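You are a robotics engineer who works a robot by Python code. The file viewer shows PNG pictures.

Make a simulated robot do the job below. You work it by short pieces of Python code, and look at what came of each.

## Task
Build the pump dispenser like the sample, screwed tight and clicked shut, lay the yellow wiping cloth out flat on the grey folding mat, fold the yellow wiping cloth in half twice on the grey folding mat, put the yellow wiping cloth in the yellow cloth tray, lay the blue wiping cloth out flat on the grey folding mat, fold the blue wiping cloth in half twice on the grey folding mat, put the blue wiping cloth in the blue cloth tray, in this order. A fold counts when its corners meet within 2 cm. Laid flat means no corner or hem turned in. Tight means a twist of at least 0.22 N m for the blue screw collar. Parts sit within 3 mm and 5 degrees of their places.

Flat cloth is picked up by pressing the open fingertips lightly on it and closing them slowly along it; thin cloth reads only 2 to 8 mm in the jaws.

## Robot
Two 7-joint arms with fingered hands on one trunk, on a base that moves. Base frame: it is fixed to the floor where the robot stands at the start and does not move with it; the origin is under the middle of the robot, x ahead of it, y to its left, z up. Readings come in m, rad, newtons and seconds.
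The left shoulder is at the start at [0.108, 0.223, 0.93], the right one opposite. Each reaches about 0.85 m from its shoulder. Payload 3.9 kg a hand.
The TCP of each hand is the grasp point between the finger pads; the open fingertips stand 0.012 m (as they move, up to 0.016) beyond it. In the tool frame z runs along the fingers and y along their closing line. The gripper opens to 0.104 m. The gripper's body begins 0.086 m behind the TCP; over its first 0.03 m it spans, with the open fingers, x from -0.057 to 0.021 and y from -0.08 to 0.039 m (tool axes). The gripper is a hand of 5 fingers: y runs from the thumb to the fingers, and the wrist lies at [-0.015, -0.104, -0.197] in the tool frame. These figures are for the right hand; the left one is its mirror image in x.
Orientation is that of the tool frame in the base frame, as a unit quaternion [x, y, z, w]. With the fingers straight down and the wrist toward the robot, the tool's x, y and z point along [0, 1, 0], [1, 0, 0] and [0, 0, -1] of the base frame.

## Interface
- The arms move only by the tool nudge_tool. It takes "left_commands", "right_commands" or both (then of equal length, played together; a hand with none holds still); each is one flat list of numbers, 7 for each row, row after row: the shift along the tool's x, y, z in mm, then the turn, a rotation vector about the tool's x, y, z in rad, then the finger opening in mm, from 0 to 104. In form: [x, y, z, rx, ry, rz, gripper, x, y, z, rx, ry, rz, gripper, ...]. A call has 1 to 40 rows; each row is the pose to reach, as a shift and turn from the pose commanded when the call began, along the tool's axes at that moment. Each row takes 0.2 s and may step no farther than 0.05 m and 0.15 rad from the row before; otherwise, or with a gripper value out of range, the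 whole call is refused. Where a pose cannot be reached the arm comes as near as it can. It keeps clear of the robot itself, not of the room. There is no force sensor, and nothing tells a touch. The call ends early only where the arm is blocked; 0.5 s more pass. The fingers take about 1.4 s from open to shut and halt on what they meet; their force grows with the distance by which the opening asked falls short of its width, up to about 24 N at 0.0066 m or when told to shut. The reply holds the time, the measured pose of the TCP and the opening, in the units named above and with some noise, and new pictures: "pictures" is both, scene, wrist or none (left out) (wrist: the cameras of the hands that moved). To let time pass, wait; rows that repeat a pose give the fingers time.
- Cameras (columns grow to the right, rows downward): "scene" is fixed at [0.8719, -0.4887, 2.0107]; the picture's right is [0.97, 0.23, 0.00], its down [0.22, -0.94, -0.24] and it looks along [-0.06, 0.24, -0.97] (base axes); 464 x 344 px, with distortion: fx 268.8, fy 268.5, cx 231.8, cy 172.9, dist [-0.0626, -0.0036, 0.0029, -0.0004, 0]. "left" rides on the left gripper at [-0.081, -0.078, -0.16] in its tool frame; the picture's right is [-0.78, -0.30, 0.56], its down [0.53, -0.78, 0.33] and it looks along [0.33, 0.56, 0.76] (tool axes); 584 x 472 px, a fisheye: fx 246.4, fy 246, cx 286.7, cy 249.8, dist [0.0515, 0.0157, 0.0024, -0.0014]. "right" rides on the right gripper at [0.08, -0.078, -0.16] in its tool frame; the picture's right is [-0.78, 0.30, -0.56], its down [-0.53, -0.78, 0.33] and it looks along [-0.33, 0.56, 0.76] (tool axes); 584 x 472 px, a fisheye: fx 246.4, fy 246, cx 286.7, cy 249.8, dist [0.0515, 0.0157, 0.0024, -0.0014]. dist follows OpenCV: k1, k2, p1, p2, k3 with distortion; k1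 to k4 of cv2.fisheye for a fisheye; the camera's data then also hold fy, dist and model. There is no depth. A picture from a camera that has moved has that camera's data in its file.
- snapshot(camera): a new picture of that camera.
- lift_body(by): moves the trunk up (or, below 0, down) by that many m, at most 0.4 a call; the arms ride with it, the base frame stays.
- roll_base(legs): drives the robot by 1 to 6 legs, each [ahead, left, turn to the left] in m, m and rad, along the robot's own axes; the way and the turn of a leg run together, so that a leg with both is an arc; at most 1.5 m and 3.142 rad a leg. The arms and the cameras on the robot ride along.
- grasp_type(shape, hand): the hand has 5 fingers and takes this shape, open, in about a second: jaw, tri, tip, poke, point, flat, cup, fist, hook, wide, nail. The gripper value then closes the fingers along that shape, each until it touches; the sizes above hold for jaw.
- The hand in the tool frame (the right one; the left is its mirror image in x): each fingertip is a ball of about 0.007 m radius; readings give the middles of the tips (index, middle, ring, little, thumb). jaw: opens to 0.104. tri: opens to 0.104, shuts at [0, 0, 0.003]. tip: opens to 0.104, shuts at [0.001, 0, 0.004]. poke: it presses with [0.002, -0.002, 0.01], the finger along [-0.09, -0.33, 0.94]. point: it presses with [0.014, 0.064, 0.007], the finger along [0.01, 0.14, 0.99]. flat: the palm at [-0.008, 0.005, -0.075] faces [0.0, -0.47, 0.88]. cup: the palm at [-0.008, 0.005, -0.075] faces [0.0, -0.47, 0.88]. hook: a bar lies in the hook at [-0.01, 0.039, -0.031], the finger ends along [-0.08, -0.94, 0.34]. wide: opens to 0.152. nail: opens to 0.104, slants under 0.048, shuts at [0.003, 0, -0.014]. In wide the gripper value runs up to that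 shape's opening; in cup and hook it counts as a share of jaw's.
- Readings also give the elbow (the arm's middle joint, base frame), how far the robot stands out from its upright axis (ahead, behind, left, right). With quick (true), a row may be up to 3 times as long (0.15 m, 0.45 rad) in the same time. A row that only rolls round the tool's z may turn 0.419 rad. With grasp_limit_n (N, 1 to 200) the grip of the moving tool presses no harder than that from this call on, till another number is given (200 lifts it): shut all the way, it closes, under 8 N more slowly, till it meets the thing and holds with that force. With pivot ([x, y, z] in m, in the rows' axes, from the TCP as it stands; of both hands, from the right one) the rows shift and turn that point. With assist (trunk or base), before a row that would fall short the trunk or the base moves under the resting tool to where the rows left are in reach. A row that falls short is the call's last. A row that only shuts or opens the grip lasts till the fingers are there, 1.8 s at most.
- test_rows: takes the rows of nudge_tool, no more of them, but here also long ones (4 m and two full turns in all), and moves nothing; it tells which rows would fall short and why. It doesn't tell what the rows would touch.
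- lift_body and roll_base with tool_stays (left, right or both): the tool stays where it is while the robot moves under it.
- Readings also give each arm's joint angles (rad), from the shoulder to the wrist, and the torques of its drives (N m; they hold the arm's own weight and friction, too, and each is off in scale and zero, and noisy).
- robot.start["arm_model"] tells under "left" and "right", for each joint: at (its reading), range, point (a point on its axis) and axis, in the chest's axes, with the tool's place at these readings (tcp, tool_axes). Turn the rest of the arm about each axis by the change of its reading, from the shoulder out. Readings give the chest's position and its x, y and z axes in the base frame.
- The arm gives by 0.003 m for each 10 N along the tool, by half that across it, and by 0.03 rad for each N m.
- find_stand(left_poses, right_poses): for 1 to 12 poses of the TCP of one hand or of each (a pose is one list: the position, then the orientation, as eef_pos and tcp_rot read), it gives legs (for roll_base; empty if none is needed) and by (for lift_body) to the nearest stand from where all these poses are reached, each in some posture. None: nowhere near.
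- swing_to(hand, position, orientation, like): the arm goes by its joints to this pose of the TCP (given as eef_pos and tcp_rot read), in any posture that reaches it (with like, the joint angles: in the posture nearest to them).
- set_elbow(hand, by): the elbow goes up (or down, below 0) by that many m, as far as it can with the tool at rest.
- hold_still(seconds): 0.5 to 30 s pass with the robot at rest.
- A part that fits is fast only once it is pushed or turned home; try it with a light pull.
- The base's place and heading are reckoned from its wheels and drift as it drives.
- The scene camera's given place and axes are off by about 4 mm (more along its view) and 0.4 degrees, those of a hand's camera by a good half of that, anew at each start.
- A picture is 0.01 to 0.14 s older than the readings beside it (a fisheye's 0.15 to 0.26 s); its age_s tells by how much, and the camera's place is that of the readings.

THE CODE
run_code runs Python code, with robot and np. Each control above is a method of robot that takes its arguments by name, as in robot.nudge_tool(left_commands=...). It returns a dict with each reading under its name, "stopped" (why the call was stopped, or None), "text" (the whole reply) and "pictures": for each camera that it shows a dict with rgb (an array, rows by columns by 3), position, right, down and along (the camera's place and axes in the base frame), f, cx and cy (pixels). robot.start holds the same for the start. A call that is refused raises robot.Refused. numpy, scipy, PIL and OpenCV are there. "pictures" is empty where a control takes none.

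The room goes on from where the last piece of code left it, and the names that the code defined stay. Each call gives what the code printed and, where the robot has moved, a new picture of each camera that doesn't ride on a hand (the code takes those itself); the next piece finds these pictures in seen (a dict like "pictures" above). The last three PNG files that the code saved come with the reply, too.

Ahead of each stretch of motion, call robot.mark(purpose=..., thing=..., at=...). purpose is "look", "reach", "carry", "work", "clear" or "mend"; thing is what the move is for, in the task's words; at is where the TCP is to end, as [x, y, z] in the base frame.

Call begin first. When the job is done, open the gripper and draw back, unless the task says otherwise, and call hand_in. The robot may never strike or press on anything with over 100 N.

Request:
begin()

```text
The code runs in /workdir/runs/start0.
clock: 0.0
left_eef_pos: [0.4612, 0.1819, 1.1353]
left_tcp_rot: [0.707, 0.707, -0.001, 0.0]
left_width: 0.1037
left_shape: jaw
left_fingertips: [[-0.0055, 0.0578, 0.0029], [0.0113, 0.059, 0.0047], [0.0281, 0.0603, 0.0007], [0.0431, 0.0574, -0.0189], [0.0004, -0.0591, 0.0024]]
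left_joint angles: [2.707, 0.653, -1.211, 1.564, 1.688, -2.012, 0.958]
left_joint torques: [10.12, -2.57, 4.02, -2.02, -0.57, 0.55, 0.13]
left_elbow: [0.2975, 0.4056, 1.1263]
right_eef_pos: [0.4257, -0.2698, 1.0494]
right_tcp_rot: [0.707, 0.707, -0.001, -0.001]
right_width: 0.1041
right_shape: jaw
right_fingertips: [[0.0057, 0.058, 0.0034], [-0.0109, 0.0595, 0.0044], [-0.0284, 0.0589, 0.0005], [-0.0432, 0.0569, -0.0192], [0.0003, -0.0593, 0.0024]]
right_joint angles: [2.489, 1.023, -1.042, 1.951, -1.431, 2.012, -2.192]
right_joint torques: [9.28, -3.18, 4.76, -2.69, -0.51, -0.47, 0.08]
right_elbow: [0.2586, -0.4934, 1.0384]
trunk travel left (down, up): [-0.075, 0.316]
robot x, y, heading: [0.0027, -0.0004, -0.004]
stands out: [0.538, 0.452, 0.484, 0.571]
chest position: [0.0727, -0.0002, 0.9428]
chest axes: [[0.9376, 0.0002, -0.3476], [0.0, 1.0, 0.0005], [0.3476, -0.0005, 0.9376]]
at 0 s; pictures: scene
```

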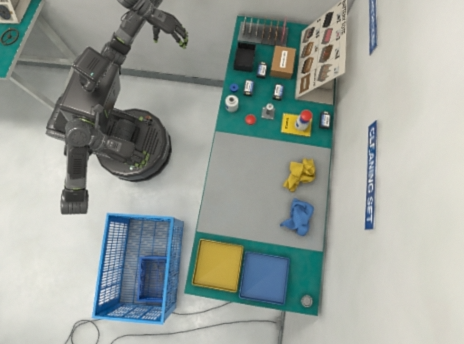

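```python
from PIL import Image
import json
print(robot.start.keys())
print(robot.start['text'])
print(json.dumps(robot.start['arm_model'],default=str)[:4000])
P={}
for c in ['scene','left','right']:
    r=robot.snapshot(camera=c)
    p=r['pictures'][c];P[c]=p
    print({k:v for k,v in p.items() if k!='rgb'})
    im=Image.fromarray(p['rgb'])
    if c=='scene': im=im.resize((464*3,344*3),Image.LANCZOS)
    else: im=im.resize((584*2,472*2),Image.LANCZOS)
    im.save(c+'.png')
```

```text
dict_keys(['stopped', 'text', 'clock', 'left_eef_pos', 'left_tcp_rot', 'left_width', 'left_shape', 'left_fingertips', 'left_joint angles', 'left_joint torques', 'left_elbow', 'right_eef_pos', 'right_tcp_rot', 'right_width', 'right_shape', 'right_fingertips', 'right_joint angles', 'right_joint torques', 'right_elbow', 'trunk travel left (down, up)', 'robot x, y, heading', 'stands out', 'chest position', 'chest axes', 'pictures', 'arm_model'])
clock: 0.0
left_eef_pos: [0.4612, 0.1819, 1.1353]
left_tcp_rot: [0.707, 0.707, -0.001, 0.0]
left_width: 0.1037
left_shape: jaw
left_fingertips: [[-0.0055, 0.0578, 0.0029], [0.0113, 0.059, 0.0047], [0.0281, 0.0603, 0.0007], [0.0431, 0.0574, -0.0189], [0.0004, -0.0591, 0.0024]]
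left_joint angles: [2.707, 0.653, -1.211, 1.564, 1.688, -2.012, 0.958]
left_joint torques: [10.12, -2.57, 4.02, -2.02, -0.57, 0.55, 0.13]
left_elbow: [0.2975, 0.4056, 1.1263]
right_eef_pos: [0.4257, -0.2698, 1.0494]
right_tcp_rot: [0.707, 0.707, -0.001, -0.001]
right_width: 0.1041
right_shape: jaw
right_fingertips: [[0.0057, 0.058, 0.0034], [-0.0109, 0.0595, 0.0044], [-0.0284, 0.0589, 0.0005], [-0.0432, 0.0569, -0.0192], [0.0003, -0.0593, 0.0024]]
right_joint angles: [2.489, 1.023, -1.042, 1.951, -1.431, 2.012, -2.192]
right_joint torques: [9.28, -3.18, 4.76, -2.69, -0.51, -0.47, 0.08]
right_elbow: [0.2586, -0.4934, 1.0384]
trunk travel left (down, up): [-0.075, 0.316]
robot x, y, heading: [0.0027, -0.0004, -0.004]
stands out: [0.538, 0.452, 0.484, 0.571]
chest position: [0.0727, -0.0002, 0.9428]
chest axes: [[0.9376, 0.0002, -0.3476], [0.0, 1.0, 0.0005], [0.3476, -0.0005, 0.9376]]
{"left": {"at": [2.70683, 0.65345, -1.21108, 1.56416, 1.68773, -2.01202, 0.95766], "range": [[-1.15192, 2.96706], [-0.40143, 2.56563], [-2.56563, 2.56563], [0.03491, 2.51327], [-2.86234, 2.86234], [-2.00713, 2.00713], [-3.00197, 3.00197]], "point": [[0.0376, 0.154, 0.0], [0.0376, 0.2235, -0.0001], [0.0703, 0.2833, 0.0708], [0.145, 0.4079, 0.2493], [0.144, 0.3487, 0.3284], [0.1277, 0.1967, 0.466], [0.1741, 0.1967, 0.4364]], "axis": [[-0.0002, -1.0, 0.0005], [-0.908, 0.0004, 0.419], [-0.3328, -0.6082, -0.7207], [0.9395, -0.2798, -0.1977], [0.0792, 0.7388, -0.6693], [-0.4407, -0.5763, -0.6883], [-0.8424, 0.0005, 0.5389]], "slides": [false, false, false, false, false, false, false], "tcp": [0.2944, 0.1816, 0.3176], "tool_axes": [[-0.0002, 1.0, -0.0011], [0.9373, 0.0005, 0.3484], [0.3484, -0.001, -0.9373]]}, "right": {"at": [2.48954, 1.02224, -1.04214, 1.9518, -1.43082, 2.01202, -2.19213], "range":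 [[-1.15192, 2.96706], [-0.40143, 2.56563], [-2.56563, 2.56563], [0.03491, 2.51327], [-2.86234, 2.86234], [-2.00713, 2.00713], [-3.00197, 3.00197]], "point": [[0.0376, -0.1531, 0.0001], [0.0376, -0.2226, 0.0001], [0.0685, -0.3064, 0.041], [0.1417, -0.4931, 0.1541], [0.1405, -0.4344, 0.2336], [0.1249, -0.2831, 0.372], [0.1712, -0.2831, 0.3424]], "axis": [[-0.0002, -1.0, 0.0005], [0.7963, -0.0004, -0.6049], [0.3153, -0.8531, 0.4156], [-0.948, -0.2627, 0.1798], [-0.0762, 0.7356, 0.6731], [-0.4383, 0.5816, -0.6853], [0.8424, -0.0001, -0.5388]], "slides": [false, false, false, false, false, false, false], "tcp": [0.2915, -0.2681, 0.2235], "tool_axes": [[-0.0002, 1.0, -0.0005], [0.9373, 0.0004, 0.3485], [0.3485, -0.0004, -0.9373]]}}
{'position': array([ 0.8719, -0.4887,  2.0107]), 'right': array([0.9732, 0.2298, 0.    ]), 'down': array([ 0.2228, -0.9437, -0.2446]), 'along': array([-0.0562,  0.2381, -0.9696]), 'f': 268.8, 'cx': 231.8, 'cy': 172.9, 'fy': 268.5, 'dist': array([-0.0626, -0.0036,  0.0029, -0.0004,  0.    ]), 'model': 'radial', 'age_s': 0.041}
{'position': array([0.3838, 0.0997, 1.2956]), 'right': array([-0.2959, -0.776 , -0.5569]), 'down': array([-0.7777,  0.5343, -0.3313]), 'along': array([ 0.5547,  0.3351, -0.7616]), 'f': 246.4, 'cx': 286.7, 'cy': 249.8, 'fy': 246.0, 'dist': array([ 0.0515,  0.0157,  0.0024, -0.0014]), 'model': 'fisheye', 'age_s': 0.201}
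{'position': array([ 0.3484, -0.1898,  1.2084]), 'right': array([ 0.2971, -0.7762,  0.556 ]), 'down': array([-0.7766, -0.5352, -0.3322]), 'along': array([ 0.5555, -0.333 , -0.762 ]), 'f': 246.4, 'cx': 286.7, 'cy': 249.8, 'fy': 246.0, 'dist': array([ 0.0515,  0.0157,  0.0024, -0.0014]), 'model': 'fisheye', 'age_s': 0.209}
at 0 s; pictures: scene.png, left.png, right.png
```

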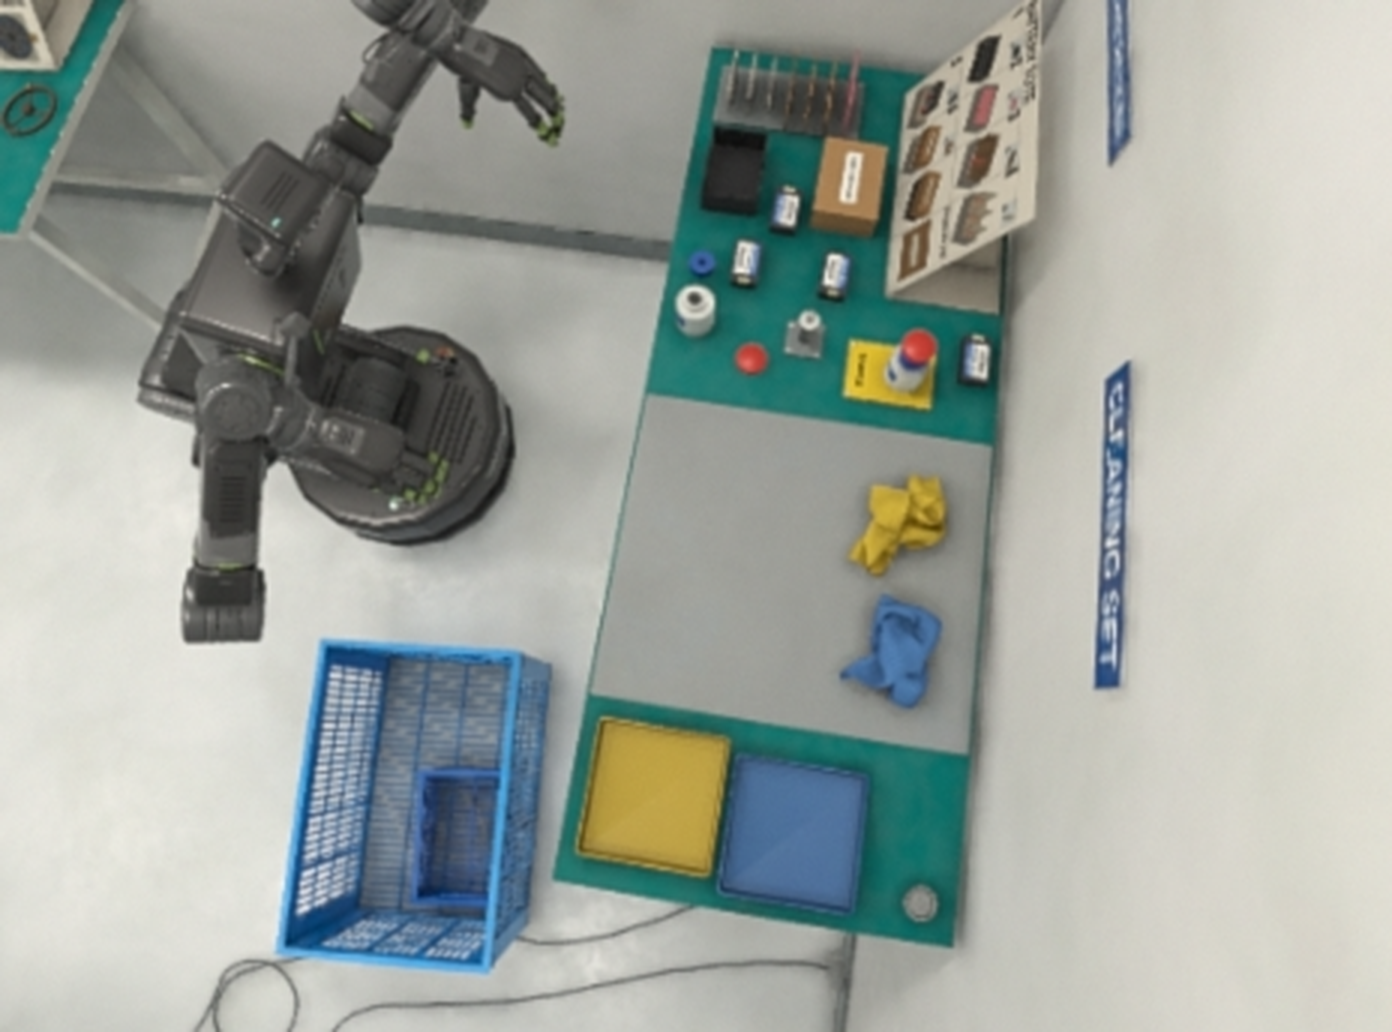

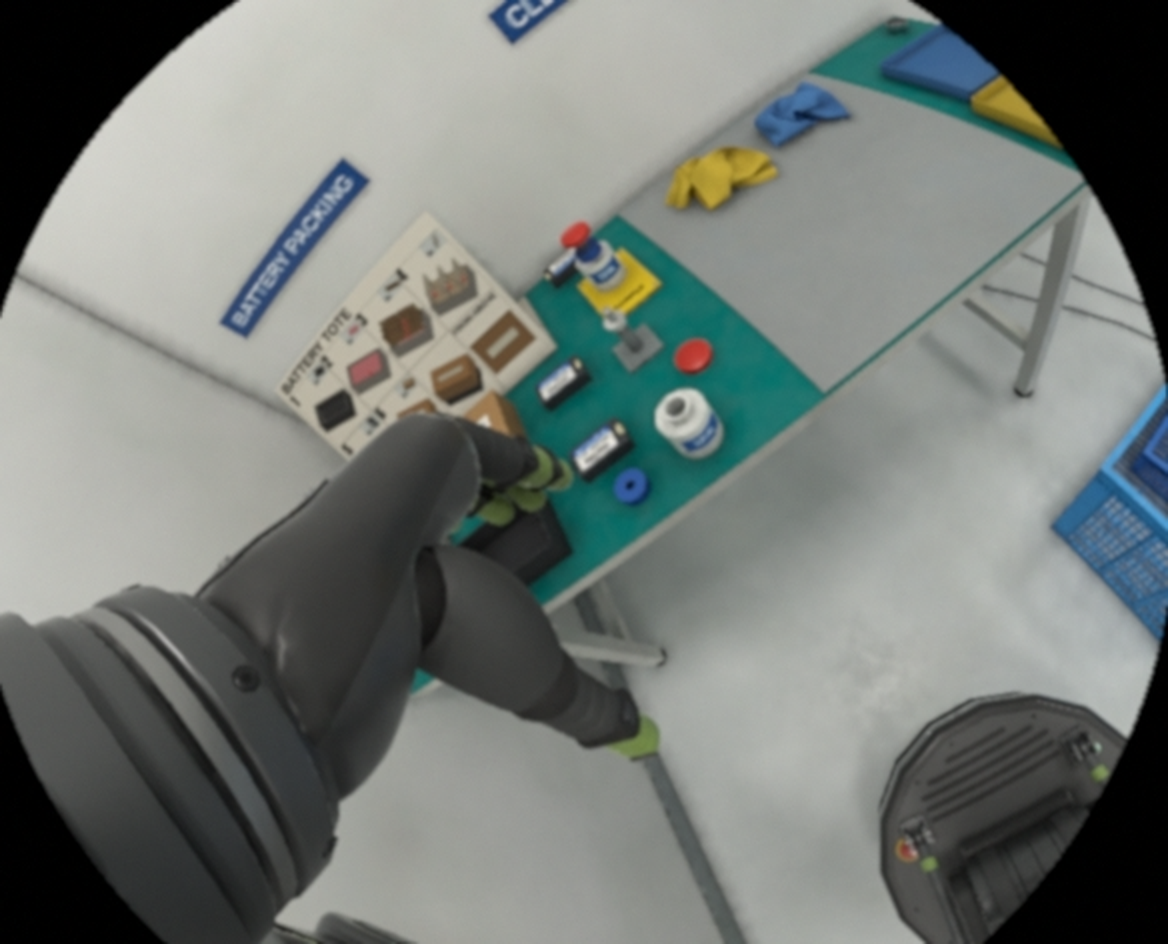

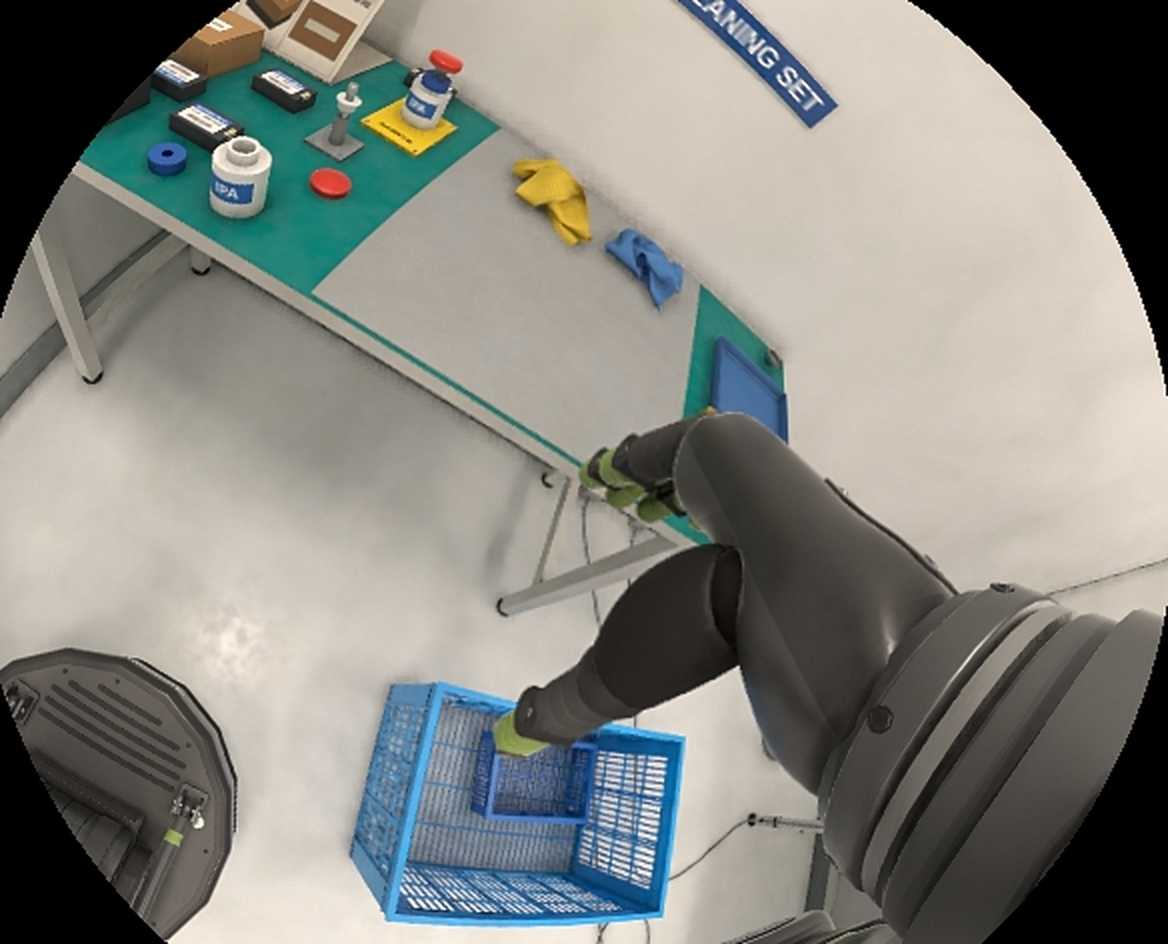

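```python
import cv2, time
from scipy.spatial.transform import Rotation as Rot
from scipy.optimize import least_squares
np.set_printoptions(precision=4,suppress=True,linewidth=160)
def KK(p): return np.array([[p['f'],0,p['cx']],[0,p['fy'],p['cy']],[0,0,1.]])
def RC(p):
    M=np.array([p['right'],p['down'],p['along']]).T
    u,s,vt=np.linalg.svd(M);return u@vt
def ray(p,uv):
    uv=np.array(uv,float).reshape(-1,1,2)
    if p['model']=='fisheye':
        a=(uv[:,0,:]-[p['cx'],p['cy']])/[p['f'],p['fy']]
        td=np.linalg.norm(a,axis=1);t=td.copy();k=p['dist']
        for i in range(20):
            t=t-(t*(1+k[0]*t**2+k[1]*t**4+k[2]*t**6+k[3]*t**8)-td)/(1+3*k[0]*t**2+5*k[1]*t**4+7*k[2]*t**6+9*k[3]*t**8)
        d=np.c_[a/np.maximum(td,1e-9)[:,None]*np.sin(t)[:,None],np.cos(t)]
    else:
        n=cv2.undistortPoints(uv,KK(p),np.array(p['dist']))[:,0,:]
        d=np.c_[n,np.ones(len(n))];d/=np.linalg.norm(d,axis=1)[:,None]
    return d@RC(p).T
def proj(p,X):
    X=np.array(X,float).reshape(-1,3)
    c=(X-p['position'])@RC(p)
    k=p['dist']
    if p['model']=='fisheye':
        r=np.hypot(c[:,0],c[:,1]);t=np.arctan2(r,c[:,2])
        td=t*(1+k[0]*t**2+k[1]*t**4+k[2]*t**6+k[3]*t**8)
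        a=c[:,:2]/np.maximum(r,1e-9)[:,None]*td[:,None]
    else:
        x=c[:,0]/c[:,2];y=c[:,1]/c[:,2];r2=x*x+y*y
        g=1+k[0]*r2+k[1]*r2**2+k[4]*r2**3
        a=np.c_[x*g+2*k[2]*x*y+k[3]*(r2+2*x*x),y*g+k[2]*(r2+2*y*y)+2*k[3]*x*y]
    return a*[p['f'],p['fy']]+[p['cx'],p['cy']]
def onz(p,uv,z):
    d=ray(p,uv);t=(z-p['position'][2])/d[:,2]
    return (p['position']+d*t[:,None]).squeeze()
def tri(obs):
    A=np.zeros((3,3));b=np.zeros(3)
    for p,uv in obs:
        d=ray(p,uv)[0];M=np.eye(3)-np.outer(d,d);A+=M;b+=M@p['position']
    X=np.linalg.solve(A,b)
    return X,[np.round(proj(p,X)[0]-uv,1) for p,uv in obs]
def snap(c,n=4):
    ps=[robot.snapshot(camera=c)['pictures'][c] for i in range(n)]
    p=dict(ps[-1]);p['rgb']=np.mean([q['rgb'] for q in ps],0).round().astype(np.uint8)
    for k in ['position','right','down','along']: p[k]=np.mean([q[k] for q in ps],0)
    return p
def zoom(p,box,s,name,pts=None,grid=10,lines=None):
    x0,y0,x1,y1=[int(v) for v in box]
    im=np.array(Image.fromarray(p['rgb']).crop((x0,y0,x1,y1)).resize(((x1-x0)*s,(y1-y0)*s),Image.BICUBIC))
    if grid:
        for x in range((x0//grid+1)*grid,x1,grid):
            u=int((x-x0+.5)*s);cv2.line(im,(u,0),(u,8),(255,0,255),1);cv2.putText(im,str(x),(u-12,20),0,.38,(255,0,255),1)
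        for y in range((y0//grid+1)*grid,y1,grid):
            v=int((y-y0+.5)*s);cv2.line(im,(0,v),(8,v),(255,0,255),1);cv2.putText(im,str(y),(10,v+4),0,.38,(255,0,255),1)
    if pts is not None:
        for u,v in proj(p,pts): cv2.circle(im,(int((u-x0+.5)*s),int((v-y0+.5)*s)),2,(255,0,0),-1)
    if lines is not None:
        for L in lines:
            q=((proj(p,L)-[x0,y0]+.5)*s).round().astype(np.int32);cv2.polylines(im,[q],False,(255,0,0),1,cv2.LINE_AA)
    if name: Image.fromarray(im).save(name)
    return im
S0=snap('scene',8);L0=snap('left',8);R0=snap('right',8)
zoom(S0,(210,60,345,150),9,'a.png');zoom(L0,(255,95,425,265),7,'b.png');zoom(R0,(55,10,265,160),6,'c.png')
```

```text
at 0 s; pictures: a.png, b.png, c.png
```

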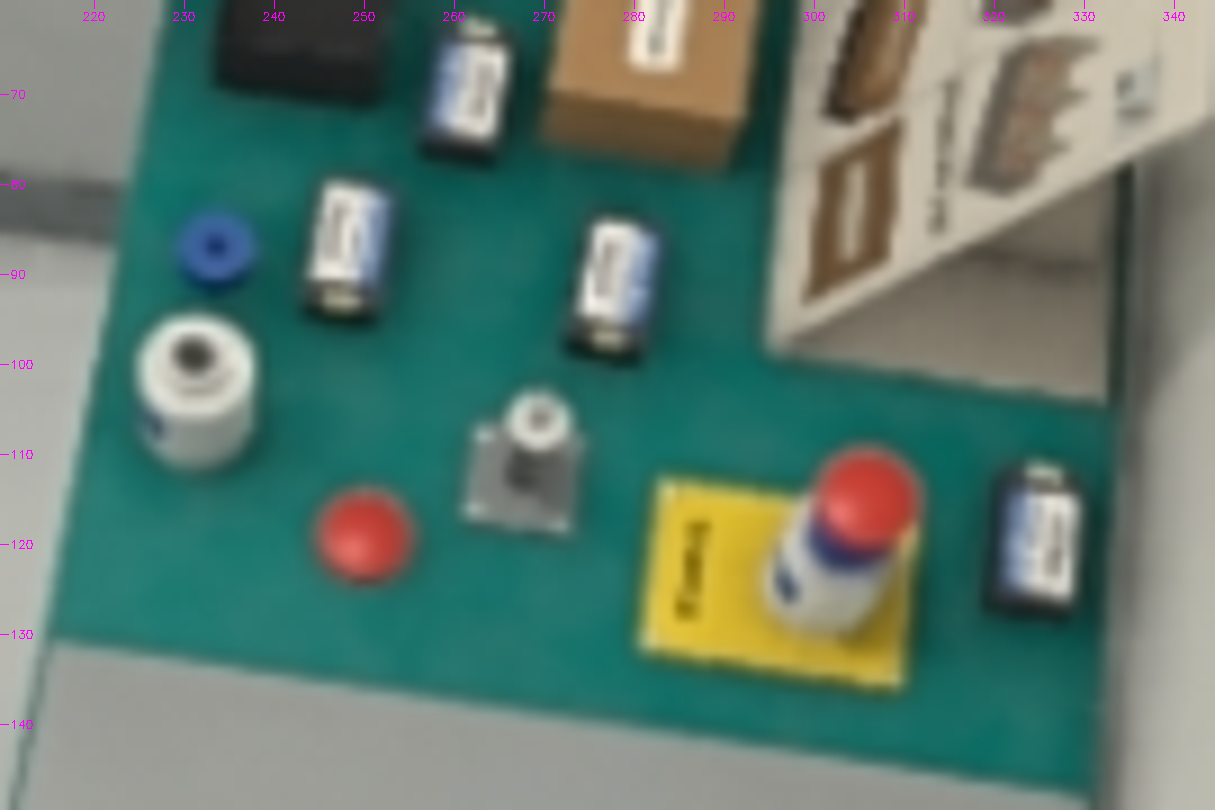

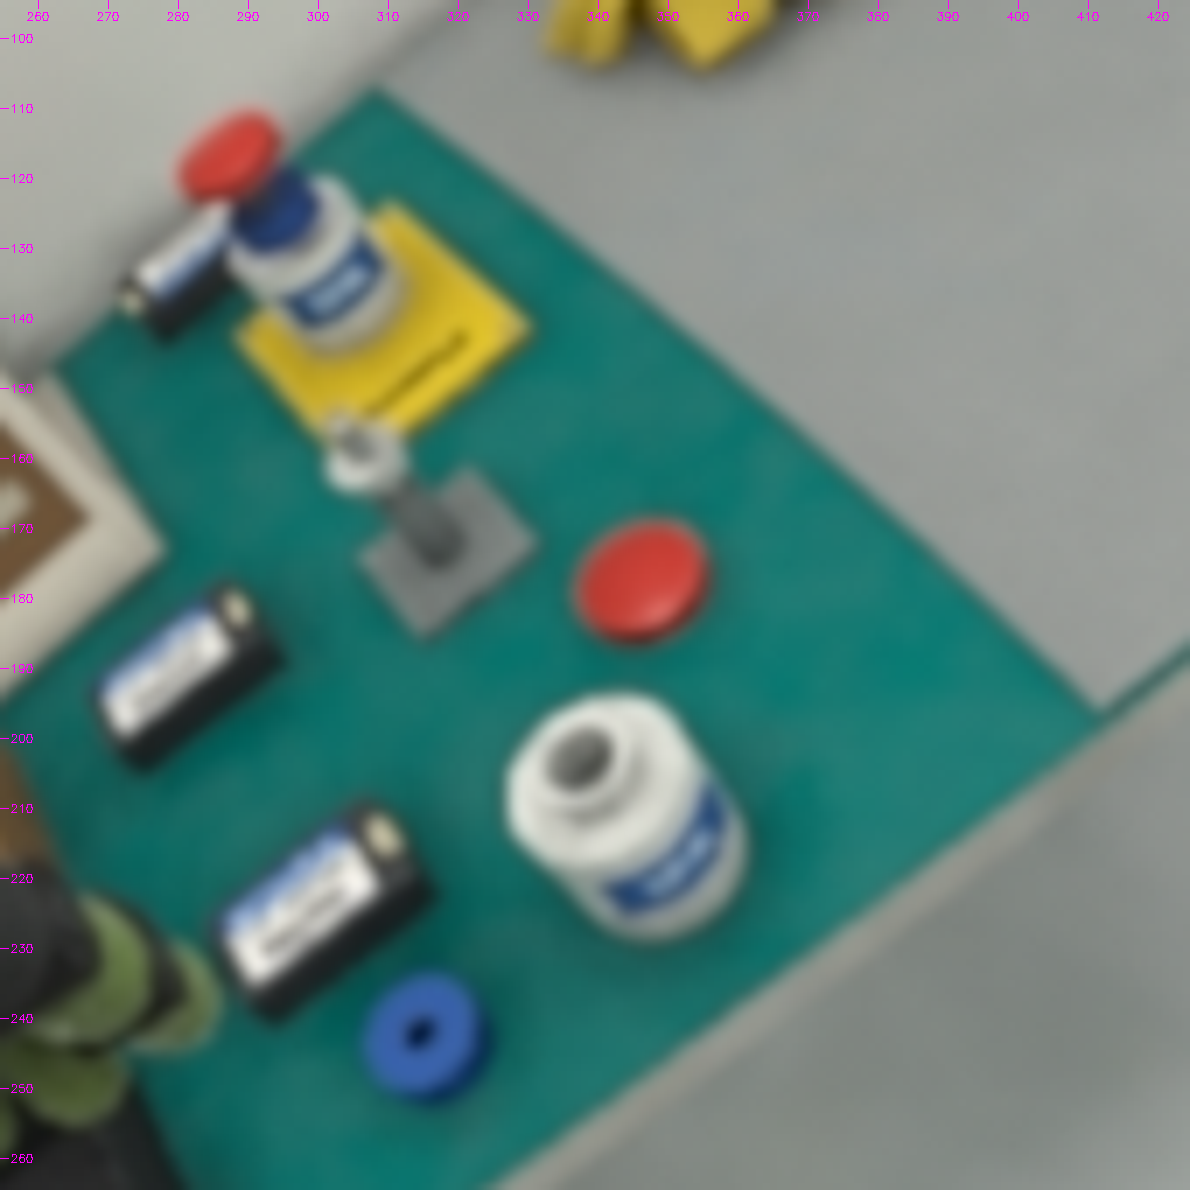

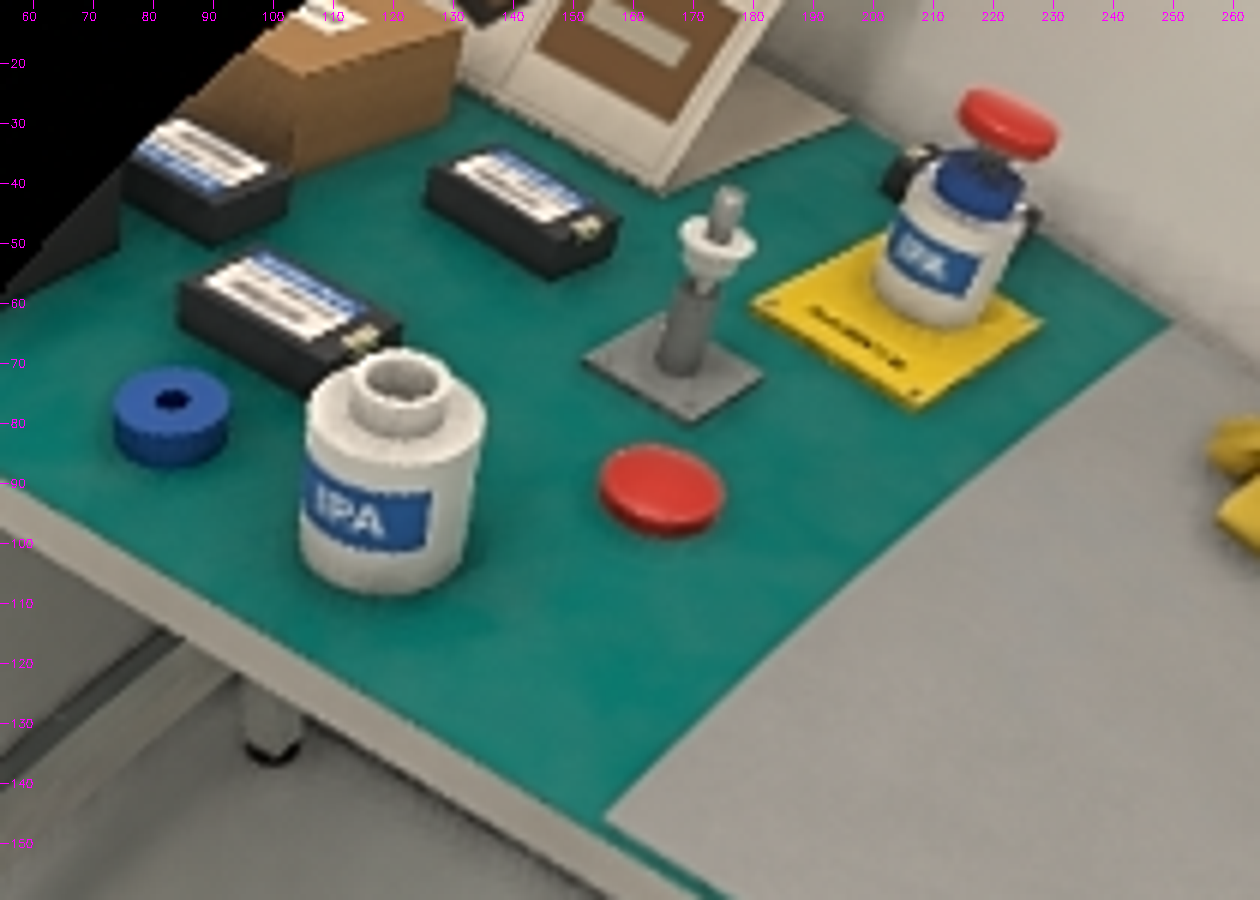

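```python
def pa(u,v): return np.array([210+u/9-.5,60+v/9-.5])
def pb(u,v): return np.array([255+u/7-.5,95+v/7-.5])
def pc(u,v): return np.array([55+u/6-.5,10+v/6-.5])
pts={
'matNL':((50,640),(1100,712),(605,818)),
'matFL':((1090,795),(376,86),(1173,321)),
'collar hole':((216,246),(420,1033),(173,399)),
'neck top':((193,354),(579,758),(402,377)),
'red top':((364,535),(641,577),(661,484)),
'stem top':((541,416),(352,434),(731,193)),
'sample top':((867,497),(228,155),(1010,118)),
'plate NR':((637,652),(534,326),(917,410)),
'plate FR':((905,688),(392,200),(1044,323)),
'plate NL':((658,477),None,(749,302)),
'stand NL':((476,425),(425,640),(582,358)),
'stand NR':((461,520),(540,543),(691,420)),
'stand FR':((572,535),(470,468),(764,374)),
}
for k,(a,b,c) in pts.items():
    o=[(S0,pa(*a))]+([(L0,pb(*b))] if b else [])+[(R0,pc(*c))]
    print(k,*tri(o))
```

```text
matNL [ 0.6735 -0.0105  0.8007] [array([-0.4,  1.2]), array([-0.9, -0.5]), array([-1.9, -1.4])]
matFL [1.2342 0.0313 0.7998] [array([-0.5,  1.5]), array([-0.6, -0.4]), array([-1.3, -1.1])]
collar hole [0.7088 0.2374 0.8147] [array([-0.1,  1. ]), array([-1. , -0.5]), array([-1.6, -0.6])]
neck top [0.7199 0.1358 0.8739] [array([-0.1,  1. ]), array([-0.7, -0.4]), array([-1.7, -1. ])]
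red top [0.8257 0.0858 0.8077] [array([-0.3,  1.1]), array([-0.8, -0.2]), array([-1.2, -1.1])]
stem top [0.9028 0.1391 0.8864] [array([-0.2,  0.3]), array([-1.3, -1.6]), array([-1.5,  1.1])]
sample top [1.0701 0.113  0.9143] [array([-0.3,  1.4]), array([-0.7, -0.5]), array([-1.6, -1. ])]
plate NR [0.983  0.0553 0.8037] [array([-0.3,  1.1]), array([-0.4, -0. ]), array([-0.9, -1.1])]
plate FR [1.1269 0.0664 0.8048] [array([-0.4,  1.4]), array([-0.5, -0.2]), array([-1.2, -1.2])]
plate NL [0.9762 0.1571 0.8069] [array([-0.1,  1.3]), array([-1.4, -1.7])]
stand NL [0.8719 0.1686 0.802 ] [array([-0.2,  1. ]), array([-0.8, -0.5]), array([-1.3, -0.6])]
stand NR [0.8752 0.109  0.8041] [array([-0.3,  1. ]), array([-0.8, -0.4]), array([-1.3, -0.8])]
stand FR [0.936  0.1143 0.803 ] [array([-0.3,  1.2]), array([-0.7, -0.3]), array([-1.3, -1. ])]
at 0 s; pictures: none, as the robot has not moved
```

```python
def ortho(p,z,xr,yr,res,name=None,grid=0.05):
    # picture: up = +x, left = +y
    xs=np.arange(xr[1],xr[0],-res);ys=np.arange(yr[1],yr[0],-res)
    Y,X=np.meshgrid(ys,xs)
    uv=proj(p,np.c_[X.ravel(),Y.ravel(),np.full(X.size,z)]).reshape(*X.shape,2).astype(np.float32)
    im=cv2.remap(p['rgb'],uv[...,0],uv[...,1],cv2.INTER_CUBIC)
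    if grid:
        for x in np.arange(np.ceil(xr[0]/grid),xr[1]/grid)*grid:
            v=int(round((xr[1]-x)/res));cv2.putText(im,'%.2f'%x,(2,v+4),0,.4,(255,0,255),1)
            for y in np.arange(np.ceil(yr[0]/grid),yr[1]/grid)*grid:
                u=int(round((yr[1]-y)/res));cv2.drawMarker(im,(u,v),(255,0,255),cv2.MARKER_CROSS,5,1)
        for y in np.arange(np.ceil(yr[0]/grid),yr[1]/grid)*grid:
            u=int(round((yr[1]-y)/res));cv2.putText(im,'%.2f'%y,(u-18,12),0,.4,(255,0,255),1)
    if name: Image.fromarray(im).save(name)
    return im
ortho(S0,0.8,(0.3,1.35),(-1.0,0.75),0.00125,'a.png',0.1)
f3=lambda u,v: np.array([u/3-.5,v/3-.5]);f2=lambda u,v: np.array([u/2-.5,v/2-.5])
for k,(a,c) in {'crate top NL':((322,640),(390,688)),'crate top FL':((518,652),(438,684)),'crate top FR':((490,968),(685,737)),'crate top NR':((278,953),(662,917))}.items():
    print(k,onz(S0,f3(*a),0.3))
print(tri([(S0,f3(322,640)),(R0,f2(388,918))]))
print(tri([(S0,f3(518,652)),(R0,f2(438,684))]))
print(tri([(S0,f3(490,968)),(R0,f2(685,737))]))
print('legs',onz(R0,f2(92,378),0),onz(R0,f2(503,608),0),onz(R0,f2(202,270),0),onz(R0,f2(548,480),0))
print('base rim',onz(S0,f3(508,420),0.2),onz(S0,f3(508,420),0.3),onz(R0,f2(228,780),0.2))
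AM=robot.start['arm_model']
def fk(h,q,full=False):
    m=AM[h];R=np.eye(3);t=np.zeros(3);pts=[];axs=[]
    for i in range(7):
        a=np.array(m['axis'][i]);a=a/np.linalg.norm(a);p=np.array(m['point'][i])
        pts.append(R@p+t);axs.append(R@a)
        Ri=Rot.from_rotvec(a*(q[i]-m['at'][i])).as_matrix()
        t=t+R@(p-Ri@p);R=R@Ri
    P_=R@np.array(m['tcp'])+t;R_=R@np.array(m['tool_axes']).T
    return (P_,R_,np.array(pts),np.array(axs)) if full else (P_,R_)
for h in AM:
    p,R,pts,ax=fk(h,AM[h]['at'],True);print(np.linalg.norm(pts[3]-pts[1]),np.linalg.norm(pts[5]-pts[3]),R.T@(pts[5]-p),R.T@ax[6])
def Rdown(yaw=0,tilt=0,roll=0):
    # yaw about world z; tilt>0: fingers point forward (away from the wrist side)
    return Rot.from_euler('z',yaw,degrees=True).as_matrix()@Rot.from_euler('y',-tilt,degrees=True).as_matrix()@Rot.from_euler('x',roll,degrees=True).as_matrix()@np.array([[0,1,0],[1,0,0],[0,0,-1.]])
def pose(p,R): return list(map(float,p))+list(map(float,Rot.from_matrix(R).as_quat()))
print(robot.find_stand(right_poses=[pose([0.72,0.136,0.87],Rdown(y)) for y in (-30,0,45,90,130)])['text'])
print(robot.find_stand(right_poses=[pose([1.1,-0.2,0.81],Rdown(0))])['text'])
```

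```text
crate top NL [ 0.0531 -0.5091  0.3   ]
crate top FL [ 0.4715 -0.4342  0.3   ]
crate top FR [ 0.5865 -1.04    0.3   ]
crate top NR [ 0.1658 -1.1222  0.3   ]
(array([ 0.0818, -0.5101,  0.3718]), [array([-0.9,  0.1]), array([-0.2, -1.7])])
(array([ 0.4808, -0.4404,  0.3564]), [array([-0.8,  0.5]), array([-0.7, -1.5])])
(array([ 0.5895, -1.0242,  0.3676]), [array([-1.7,  0.7]), array([-0.8, -1.9])])
legs [0.7098 0.5934 0.    ] [ 0.7942 -0.6341  0.    ] [1.1544 0.6221 0.    ] [ 1.2372 -0.6077  0.    ]
base rim [0.2679 0.094  0.2   ] [0.3013 0.0618 0.3   ] [ 0.1586 -0.2036  0.2   ]
0.32823540333120677 0.30309011861161034 [ 0.015  -0.1045 -0.1972] [ 0.0001 -0.6018 -0.7986]
0.3282119132511798 0.30308851842324874 [-0.015  -0.1044 -0.1972] [0.     0.6018 0.7986]
legs: [[0.225, 0.15, 0.0]]
by: 0.0
legs: [[0.45, 0.0, 0.0]]
by: 0.0
at 0 s; pictures: scene, a.png
```

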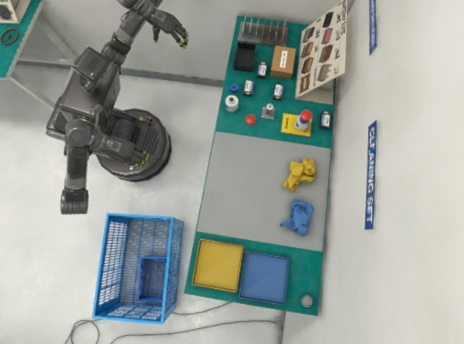

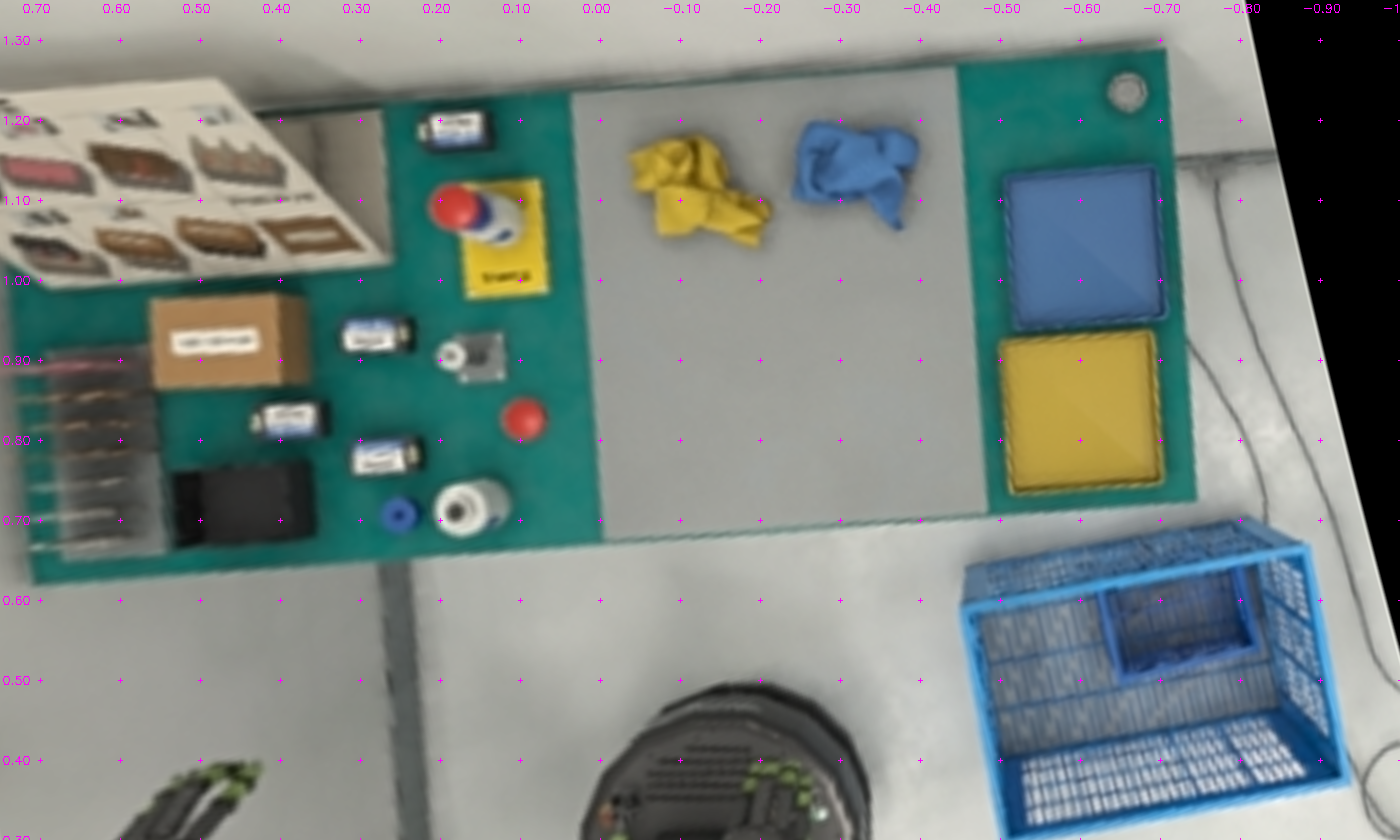

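```python
def ik(h,p,R,q0,iters=60,margin=0.05):
    lo,hi=np.array(AM[h]['range']).T;lo=lo+margin;hi=hi-margin
    q=np.clip(np.array(q0,float),lo,hi)
    for i in range(iters):
        P_,R_,pts,ax=fk(h,q,True)
        e=np.r_[p-P_,0.3*Rot.from_matrix(R@R_.T).as_rotvec()]
        if np.linalg.norm(e)<3e-4: break
        J=np.r_[np.cross(ax,P_-pts).T,0.3*ax.T]
        w=np.ones(7)
        for k in range(3):
            Jw=J*w;dq=w*(Jw.T@np.linalg.solve(Jw@Jw.T+1e-4*np.eye(6),e))
            bad=((q<=lo+1e-6)&(dq<0))|((q>=hi-1e-6)&(dq>0))
            if not bad.any(): break
            w[bad]=0
        dq*=min(1,0.4/(np.abs(dq).max()+1e-9));q=np.clip(q+dq,lo,hi)
    return q,np.linalg.norm(e)
def chestRT(bx,by,hd,cz,pitch,cx=0.07):
    Rz=Rot.from_euler('z',hd,degrees=True).as_matrix()
    return Rz@Rot.from_euler('y',pitch,degrees=True).as_matrix(),np.array([bx,by,0])+Rz@[cx,0,cz]
def ikw(h,p,R,C,q0,**k):
    q,e=ik(h,C[0].T@(np.array(p)-C[1]),C[0].T@R,q0,**k)
    return q,e,C[0]@fk(h,q,True)[2][3]+C[1]
for cz,pit in [(0.94,20),(1.05,20),(1.15,20),(1.15,5),(1.25,0)]:
  for bx in (0.2,0.3):
    C=chestRT(bx,0.1,4.3,cz,pit);s=''
    q0,e,el=ikw('left',[0.72,0.136,0.87],Rdown(-40),C,[1.2,0.8,-1,1.5,1,-1,0.5])
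    ok=[]
    for rng in (range(-40,91,10),range(-50,-181,-10)):
        q=q0
        for y in rng:
            q,e,el=ikw('left',[0.72,0.136,0.87],Rdown(y),C,q)
            if e<1e-3: ok.append(y)
            else: break
    print(cz,pit,bx,min(ok,default=None),max(ok,default=None),q0)
print(robot.test_rows(left_commands=[0,0,250,0,0,0,104])['text'])
```

```text
0.94 20 0.2 -170 90 [ 1.7882  0.3769 -0.9445  1.8793  1.2282 -1.6331  0.5741]
0.94 20 0.3 -180 90 [ 1.7839  0.3897 -0.8906  2.214   1.2962 -1.7744  0.8696]
1.05 20 0.2 -180 90 [ 1.5602  0.4436 -1.0541  1.9761  1.0268 -1.4772  0.5676]
1.05 20 0.3 -180 90 [ 1.515   0.4698 -1.0502  2.3259  0.9959 -1.6398  0.8282]
1.15 20 0.2 -180 90 [ 1.3698  0.4797 -1.1586  1.9554  0.8333 -1.3022  0.5364]
1.15 20 0.3 -180 60 [ 1.2733  0.5339 -1.1934  2.302   0.7005 -1.4655  0.7515]
1.15 5 0.2 -180 90 [ 1.1493  0.5035 -1.2401  1.9557  0.8361 -1.2419  0.5815]
1.15 5 0.3 -180 60 [ 1.0607  0.5599 -1.2806  2.2993  0.6885 -1.4053  0.8031]
1.25 0 0.2 -180 90 [ 0.9051  0.4961 -1.3457  1.8176  0.6601 -1.0305  0.5605]
1.25 0 0.3 -180 50 [ 0.7725  0.5815 -1.3931  2.1424  0.44   -1.1809  0.7528]
every row is in reach
left fingertips at the last pose, as now bent (base frame): [[0.518, 0.175, 0.884], [0.519, 0.192, 0.883], [0.52, 0.209, 0.887], [0.517, 0.224, 0.906], [0.401, 0.181, 0.885]]
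at 0 s; pictures: scene
```

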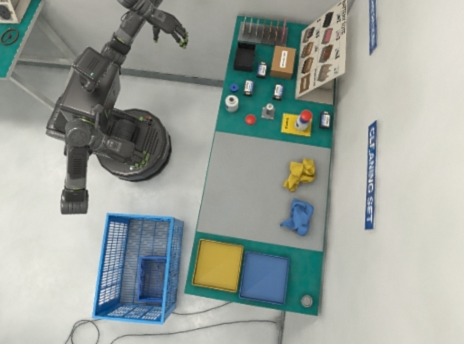

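```python
def Rside(h,bearing,pitch):
    b,a=np.radians([bearing,pitch])
    z=np.array([np.cos(b)*np.cos(a),np.sin(b)*np.cos(a),-np.sin(a)])
    y=np.array([np.sin(b),-np.cos(b),0])*(1 if h=='right' else -1)
    return np.c_[np.cross(y,z),y,z]
for cz,pit in [(1.12,20),(1.12,5)]:
  for bx,by in ((0.22,0.0),(0.27,0.0),(0.27,0.08)):
    C=chestRT(bx,by,4.3,cz,pit)
    print(cz,pit,bx,by)
    for b in (80,95): print('  hold',b,*ikw('right',[0.72,0.136,0.845],Rside('right',b,22),C,[1,0.6,-1,1.7,0,0,0]))
    for p,y in (([0.903,0.139,0.88],-60),([0.903,0.139,0.96],-60),([0.72,0.136,0.87],-140),([0.72,0.136,0.87],-30)):
        print('  left',p,y,*ikw('left',p,Rdown(y),C,[1.2,0.8,-1,1.5,1,-1,0.5]))

ST={'r':robot.start}
CMD={h:[np.array(robot.start[h+'_eef_pos'],float),Rot.from_quat(robot.start[h+'_tcp_rot']).as_matrix(),104.] for h in ('left','right')}
def meas(h,r=None):
    r=r or ST['r'];return np.array(r[h+'_eef_pos'],float),Rot.from_quat(r[h+'_tcp_rot']).as_matrix()
def upd(r):
    ST['r']=r
    if r.get('stopped'): print('STOPPED:',r['stopped'])
    return r
def resync(hs=('left','right')):
    for h in hs: CMD[h][0],CMD[h][1]=meas(h)
def show(hs=('left','right')):
    r=ST['r']
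    for h in hs:
        p,R=meas(h)
        print(h,p,'err mm',np.round((p-CMD[h][0])*1e3,1),'rot',np.round(Rot.from_matrix(R@CMD[h][1].T).as_rotvec(),3),'w',r[h+'_width'],'q',np.round(r[h+'_joint angles'],2),'tau',r[h+'_joint torques'],'elb',r[h+'_elbow'])
    print('t',r['clock'],'base',r['robot x, y, heading'],'chest',r['chest position'])
print(robot.snapshot(camera='left').keys())
```

```text
1.12 20 0.22 0.0
  hold 80 [ 0.2419 -0.2452 -0.4011  2.0388  0.2029 -0.8388  0.8637] 0.000255501497585283 [ 0.3206 -0.1285  0.7911]
  hold 95 [ 0.5482  0.1696 -0.5963  1.9555  0.5657 -0.7745  1.0623] 6.880255624373247e-05 [ 0.4261 -0.2523  0.7924]
  left [0.903, 0.139, 0.88] -60 [ 1.6073  0.4069 -1.0496  1.1135  1.4665 -1.2246 -0.5617] 0.0001314473614187806 [0.595  0.3663 1.0226]
  left [0.903, 0.139, 0.96] -60 [ 1.7361  0.3932 -1.0111  1.1038  1.4966 -1.3513 -0.5076] 0.0001536666783869647 [0.6051 0.3632 1.0617]
  left [0.72, 0.136, 0.87] -140 [ 1.5527  0.4653 -1.1116  1.418   1.8606 -1.8144 -1.5248] 4.131299333669908e-06 [0.5818 0.3826 1.008 ]
  left [0.72, 0.136, 0.87] -30 [ 1.351   0.7672 -1.0476  2.162   0.9079 -1.3485  0.6306] 7.20755118735179e-06 [0.506  0.4611 0.9824]
1.12 20 0.27 0.0
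  hold 80 [ 0.072  -0.2572 -0.4649  2.1569  0.1471 -0.8166  0.8283] 3.969664447239499e-06 [ 0.317  -0.1276  0.7996]
  hold 95 [ 0.3892  0.1332 -0.5888  2.0973  0.4684 -0.8201  1.0396] 0.00023706652467482659 [ 0.4246 -0.2444  0.7821]
  left [0.903, 0.139, 0.88] -60 [ 1.5449  0.5391 -1.0538  1.4081  1.4366 -1.217  -0.3975] 1.0364916873362096e-05 [0.6197 0.4041 1.0107]
  left [0.903, 0.139, 0.96] -60 [ 1.6781  0.5217 -1.0064  1.3996  1.4908 -1.3513 -0.3437] 1.0071574487767855e-05 [0.6329 0.4004 1.0481]
  left [0.72, 0.136, 0.87] -140 [ 1.4956  0.5622 -1.0994  1.6611  1.8872 -1.7591 -1.3986] 5.19562656216031e-06 [0.6108 0.4097 0.9979]
  left [0.72, 0.136, 0.87] -30 [ 1.3027  0.8262 -1.0426  2.3418  0.8694 -1.401   0.7339] 4.217342257987664e-05 [0.5381 0.4741 0.9799]
1.12 20 0.27 0.08
  hold 80 [ 0.0827 -0.0021 -0.3432  2.2903  0.3557 -0.8447  0.908 ] 0.0002557052443709872 [ 0.3241 -0.1319  0.7861]
  hold 95 [ 0.383   0.4483 -0.5354  2.1979  0.6699 -0.7046  1.1049] 0.00010207554053712796 [ 0.4297 -0.2646  0.8085]
  left [0.903, 0.139, 0.88] -60 [ 1.5681  0.3745 -1.0983  1.3796  1.3332 -1.1969 -0.2559] 4.570252367737143e-06 [0.6454 0.4358 1.009 ]
  left [0.903, 0.139, 0.96] -60 [ 1.6968  0.3545 -1.0408  1.3711  1.3943 -1.3281 -0.2132] 1.0329753918011276e-05 [0.6579 0.431  1.0484]
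  left [0.72, 0.136, 0.87] -140 [ 1.5324  0.3718 -1.1608  1.598   1.8493 -1.6834 -1.2917] 0.00019251951439353145 [0.6418 0.4342 0.9973]
  left [0.72, 0.136, 0.87] -30 [ 1.3518  0.5377 -1.1371  2.2737  0.7408 -1.5582  0.8686] 0.0001159658787244346 [0.596  0.4812 0.9583]
1.12 5 0.22 0.0
  hold 80 [-0.0439 -0.2583 -0.3859  2.0226  0.2257 -0.8129  0.8163] 9.841554364328525e-06 [ 0.3151 -0.125   0.8022]
  hold 95 [ 0.241   0.1295 -0.5557  1.9412  0.5861 -0.7781  0.9756] 6.718889783223233e-06 [ 0.4136 -0.2408  0.7973]
  left [0.903, 0.139, 0.88] -60 [ 1.361   0.4281 -1.1244  1.1236  1.5156 -1.1726 -0.5594] 0.0001261223485014039 [0.5955 0.3722 1.0362]
  left [0.903, 0.139, 0.96] -60 [ 1.487   0.4191 -1.0847  1.1229  1.5463 -1.3    -0.5023] 9.972398302453294e-05 [0.6044 0.3705 1.0744]
  left [0.72, 0.136, 0.87] -140 [ 1.299   0.48   -1.1597  1.4248  1.8763 -1.7751 -1.5408] 4.966345379086703e-05 [0.5825 0.3867 1.0197]
  left [0.72, 0.136, 0.87] -30 [ 1.1334  0.7956 -1.1369  2.1649  0.8994 -1.2877  0.6698] 4.423913836438991e-06 [0.5074 0.4676 1.003 ]
1.12 5 0.27 0.0
  hold 80 [-0.2037 -0.2457 -0.4623  2.1396  0.1614 -0.7831  0.8173] 0.0001670228047836164 [ 0.3148 -0.1314  0.8092]
  hold 95 [ 0.0912  0.1094 -0.5655  2.0806  0.4887 -0.8069  0.9737] 2.001693189912373e-05 [ 0.4147 -0.2377  0.7902]
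  left [0.903, 0.139, 0.88] -60 [ 1.308   0.5627 -1.1324  1.4159  1.4748 -1.1569 -0.3935] 1.0232359268525787e-05 [0.6202 0.4103 1.0269]
  left [0.903, 0.139, 0.96] -60 [ 1.4389  0.5505 -1.0842  1.4154  1.5312 -1.2911 -0.3392] 9.316101833337737e-06 [0.6316 0.408  1.0637]
  left [0.72, 0.136, 0.87] -140 [ 1.2459  0.5783 -1.1501  1.6665  1.8959 -1.7173 -1.4175] 4.225161928061848e-05 [0.6114 0.4139 1.0108]
  left [0.72, 0.136, 0.87] -30 [ 1.0888  0.8559 -1.1376  2.3438  0.8501 -1.3404  0.7745] 3.3152659634711786e-05 [0.5395 0.4805 1.001 ]
1.12 5 0.27 0.08
  hold 80 [-0.2023 -0.0101 -0.3335  2.2707  0.3783 -0.8148  0.8668] 5.539121485810356e-05 [ 0.3187 -0.1299  0.7974]
  hold 95 [ 0.0793  0.4131 -0.5045  2.1808  0.698  -0.7045  1.0254] 2.676810128238929e-05 [ 0.4188 -0.2552  0.8129]
  left [0.903, 0.139, 0.88] -60 [ 1.3329  0.3977 -1.1785  1.3873  1.3733 -1.1348 -0.2442] 3.7222330277255292e-06 [0.647  0.4425 1.0258]
  left [0.903, 0.139, 0.96] -60 [ 1.4599  0.3835 -1.1215  1.3869  1.4384 -1.2651 -0.2017] 4.412146646721197e-06 [0.6579 0.4394 1.0648]
  left [0.72, 0.136, 0.87] -140 [ 1.2854  0.3874 -1.2143  1.6025  1.8647 -1.638  -1.3101] 4.5603218959252875e-06 [0.6435 0.4388 1.0108]
  left [0.72, 0.136, 0.87] -30 [ 1.1394  0.5677 -1.2264  2.2756  0.7358 -1.4964  0.9219] 0.00012478264972979645 [0.6    0.4896 0.9812]
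dict_keys(['stopped', 'text', 'taken', 'pictures'])
at 0 s; pictures: none, as the robot has not moved
```

```python
robot.mark(purpose='reach',thing='pump dispenser parts',at=[0.70,0.27,1.135])
r=upd(robot.lift_body(by=0.18,tool_stays='both'));print(r['text'])
if not r['stopped']:
    r=upd(robot.roll_base(legs=[[0.25,0.04,0.079]]));print(r['text'])
resync()
L1=snap('left',6);R1=snap('right',6)
zoom(L1,(0,0,584,472),2,'b.png',grid=50);zoom(R1,(0,0,584,472),2,'c.png',grid=50)
```

```text
clock: 3.2
left_eef_pos: [0.4611, 0.1818, 1.1348]
left_tcp_rot: [0.707, 0.707, -0.001, -0.001]
left_width: 0.1037
left_shape: jaw
left_fingertips: [[-0.0055, 0.0578, 0.0029], [0.0113, 0.059, 0.0047], [0.0281, 0.0603, 0.0007], [0.0431, 0.0574, -0.0189], [0.0004, -0.0591, 0.0024]]
left_joint angles: [2.098, 0.855, -1.463, 1.969, 1.445, -1.588, 1.107]
left_joint torques: [12.55, -2.37, 6.67, -1.84, -0.59, 0.36, 0.08]
left_elbow: [0.2334, 0.4583, 1.2401]
right_eef_pos: [0.4257, -0.2699, 1.049]
right_tcp_rot: [0.707, 0.707, -0.001, -0.002]
right_width: 0.1037
right_shape: jaw
right_fingertips: [[0.0057, 0.058, 0.0034], [-0.0109, 0.0595, 0.0044], [-0.0284, 0.0589, 0.0005], [-0.0432, 0.0569, -0.0192], [0.0003, -0.0593, 0.0024]]
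right_joint angles: [1.827, 1.225, -1.372, 2.218, -1.831, 1.478, -2.152]
right_joint torques: [10.59, -0.91, 7.2, -1.33, -0.49, -0.32, 0.03]
right_elbow: [0.1565, -0.5263, 1.1653]
trunk travel left (down, up): [-0.255, 0.136]
robot x, y, heading: [0.0027, -0.0004, -0.004]
stands out: [0.538, 0.392, 0.523, 0.594]
chest position: [-0.0084, -0.0005, 1.1381]
chest axes: [[0.9976, 0.0, -0.0699], [0.0, 1.0, 0.0005], [0.0699, -0.0005, 0.9976]]
clock: 5.7
left_eef_pos: [0.6979, 0.266, 1.1355]
left_tcp_rot: [0.679, 0.734, -0.001, -0.001]
left_width: 0.1037
left_shape: jaw
left_fingertips: [[-0.0055, 0.0578, 0.0029], [0.0113, 0.059, 0.0047], [0.0281, 0.0603, 0.0007], [0.0431, 0.0574, -0.0189], [0.0004, -0.0591, 0.0024]]
left_joint angles: [2.098, 0.855, -1.463, 1.969, 1.445, -1.588, 1.105]
left_joint torques: [12.47, -2.2, 6.86, -1.46, -0.65, 0.46, 0.09]
left_elbow: [0.4504, 0.5255, 1.241]
right_eef_pos: [0.6972, -0.1847, 1.0479]
right_tcp_rot: [0.679, 0.734, 0.0, -0.001]
right_width: 0.1037
right_shape: jaw
right_fingertips: [[0.0057, 0.058, 0.0034], [-0.0109, 0.0595, 0.0044], [-0.0284, 0.0589, 0.0005], [-0.0432, 0.0569, -0.0192], [0.0003, -0.0593, 0.0024]]
right_joint angles: [1.827, 1.225, -1.372, 2.218, -1.831, 1.478, -2.15]
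right_joint torques: [10.38, -0.8, 7.12, -0.9, -0.57, -0.32, 0.09]
right_elbow: [0.4479, -0.4616, 1.1652]
trunk travel left (down, up): [-0.254, 0.137]
robot x, y, heading: [0.2484, 0.051, 0.081]
stands out: [0.538, 0.391, 0.524, 0.594]
chest position: [0.2426, 0.0495, 1.1389]
chest axes: [[0.9945, 0.0768, -0.0706], [-0.077, 0.997, 0.0003], [0.0704, 0.0052, 0.9975]]
at 6 s; pictures: scene, b.png, c.png
```

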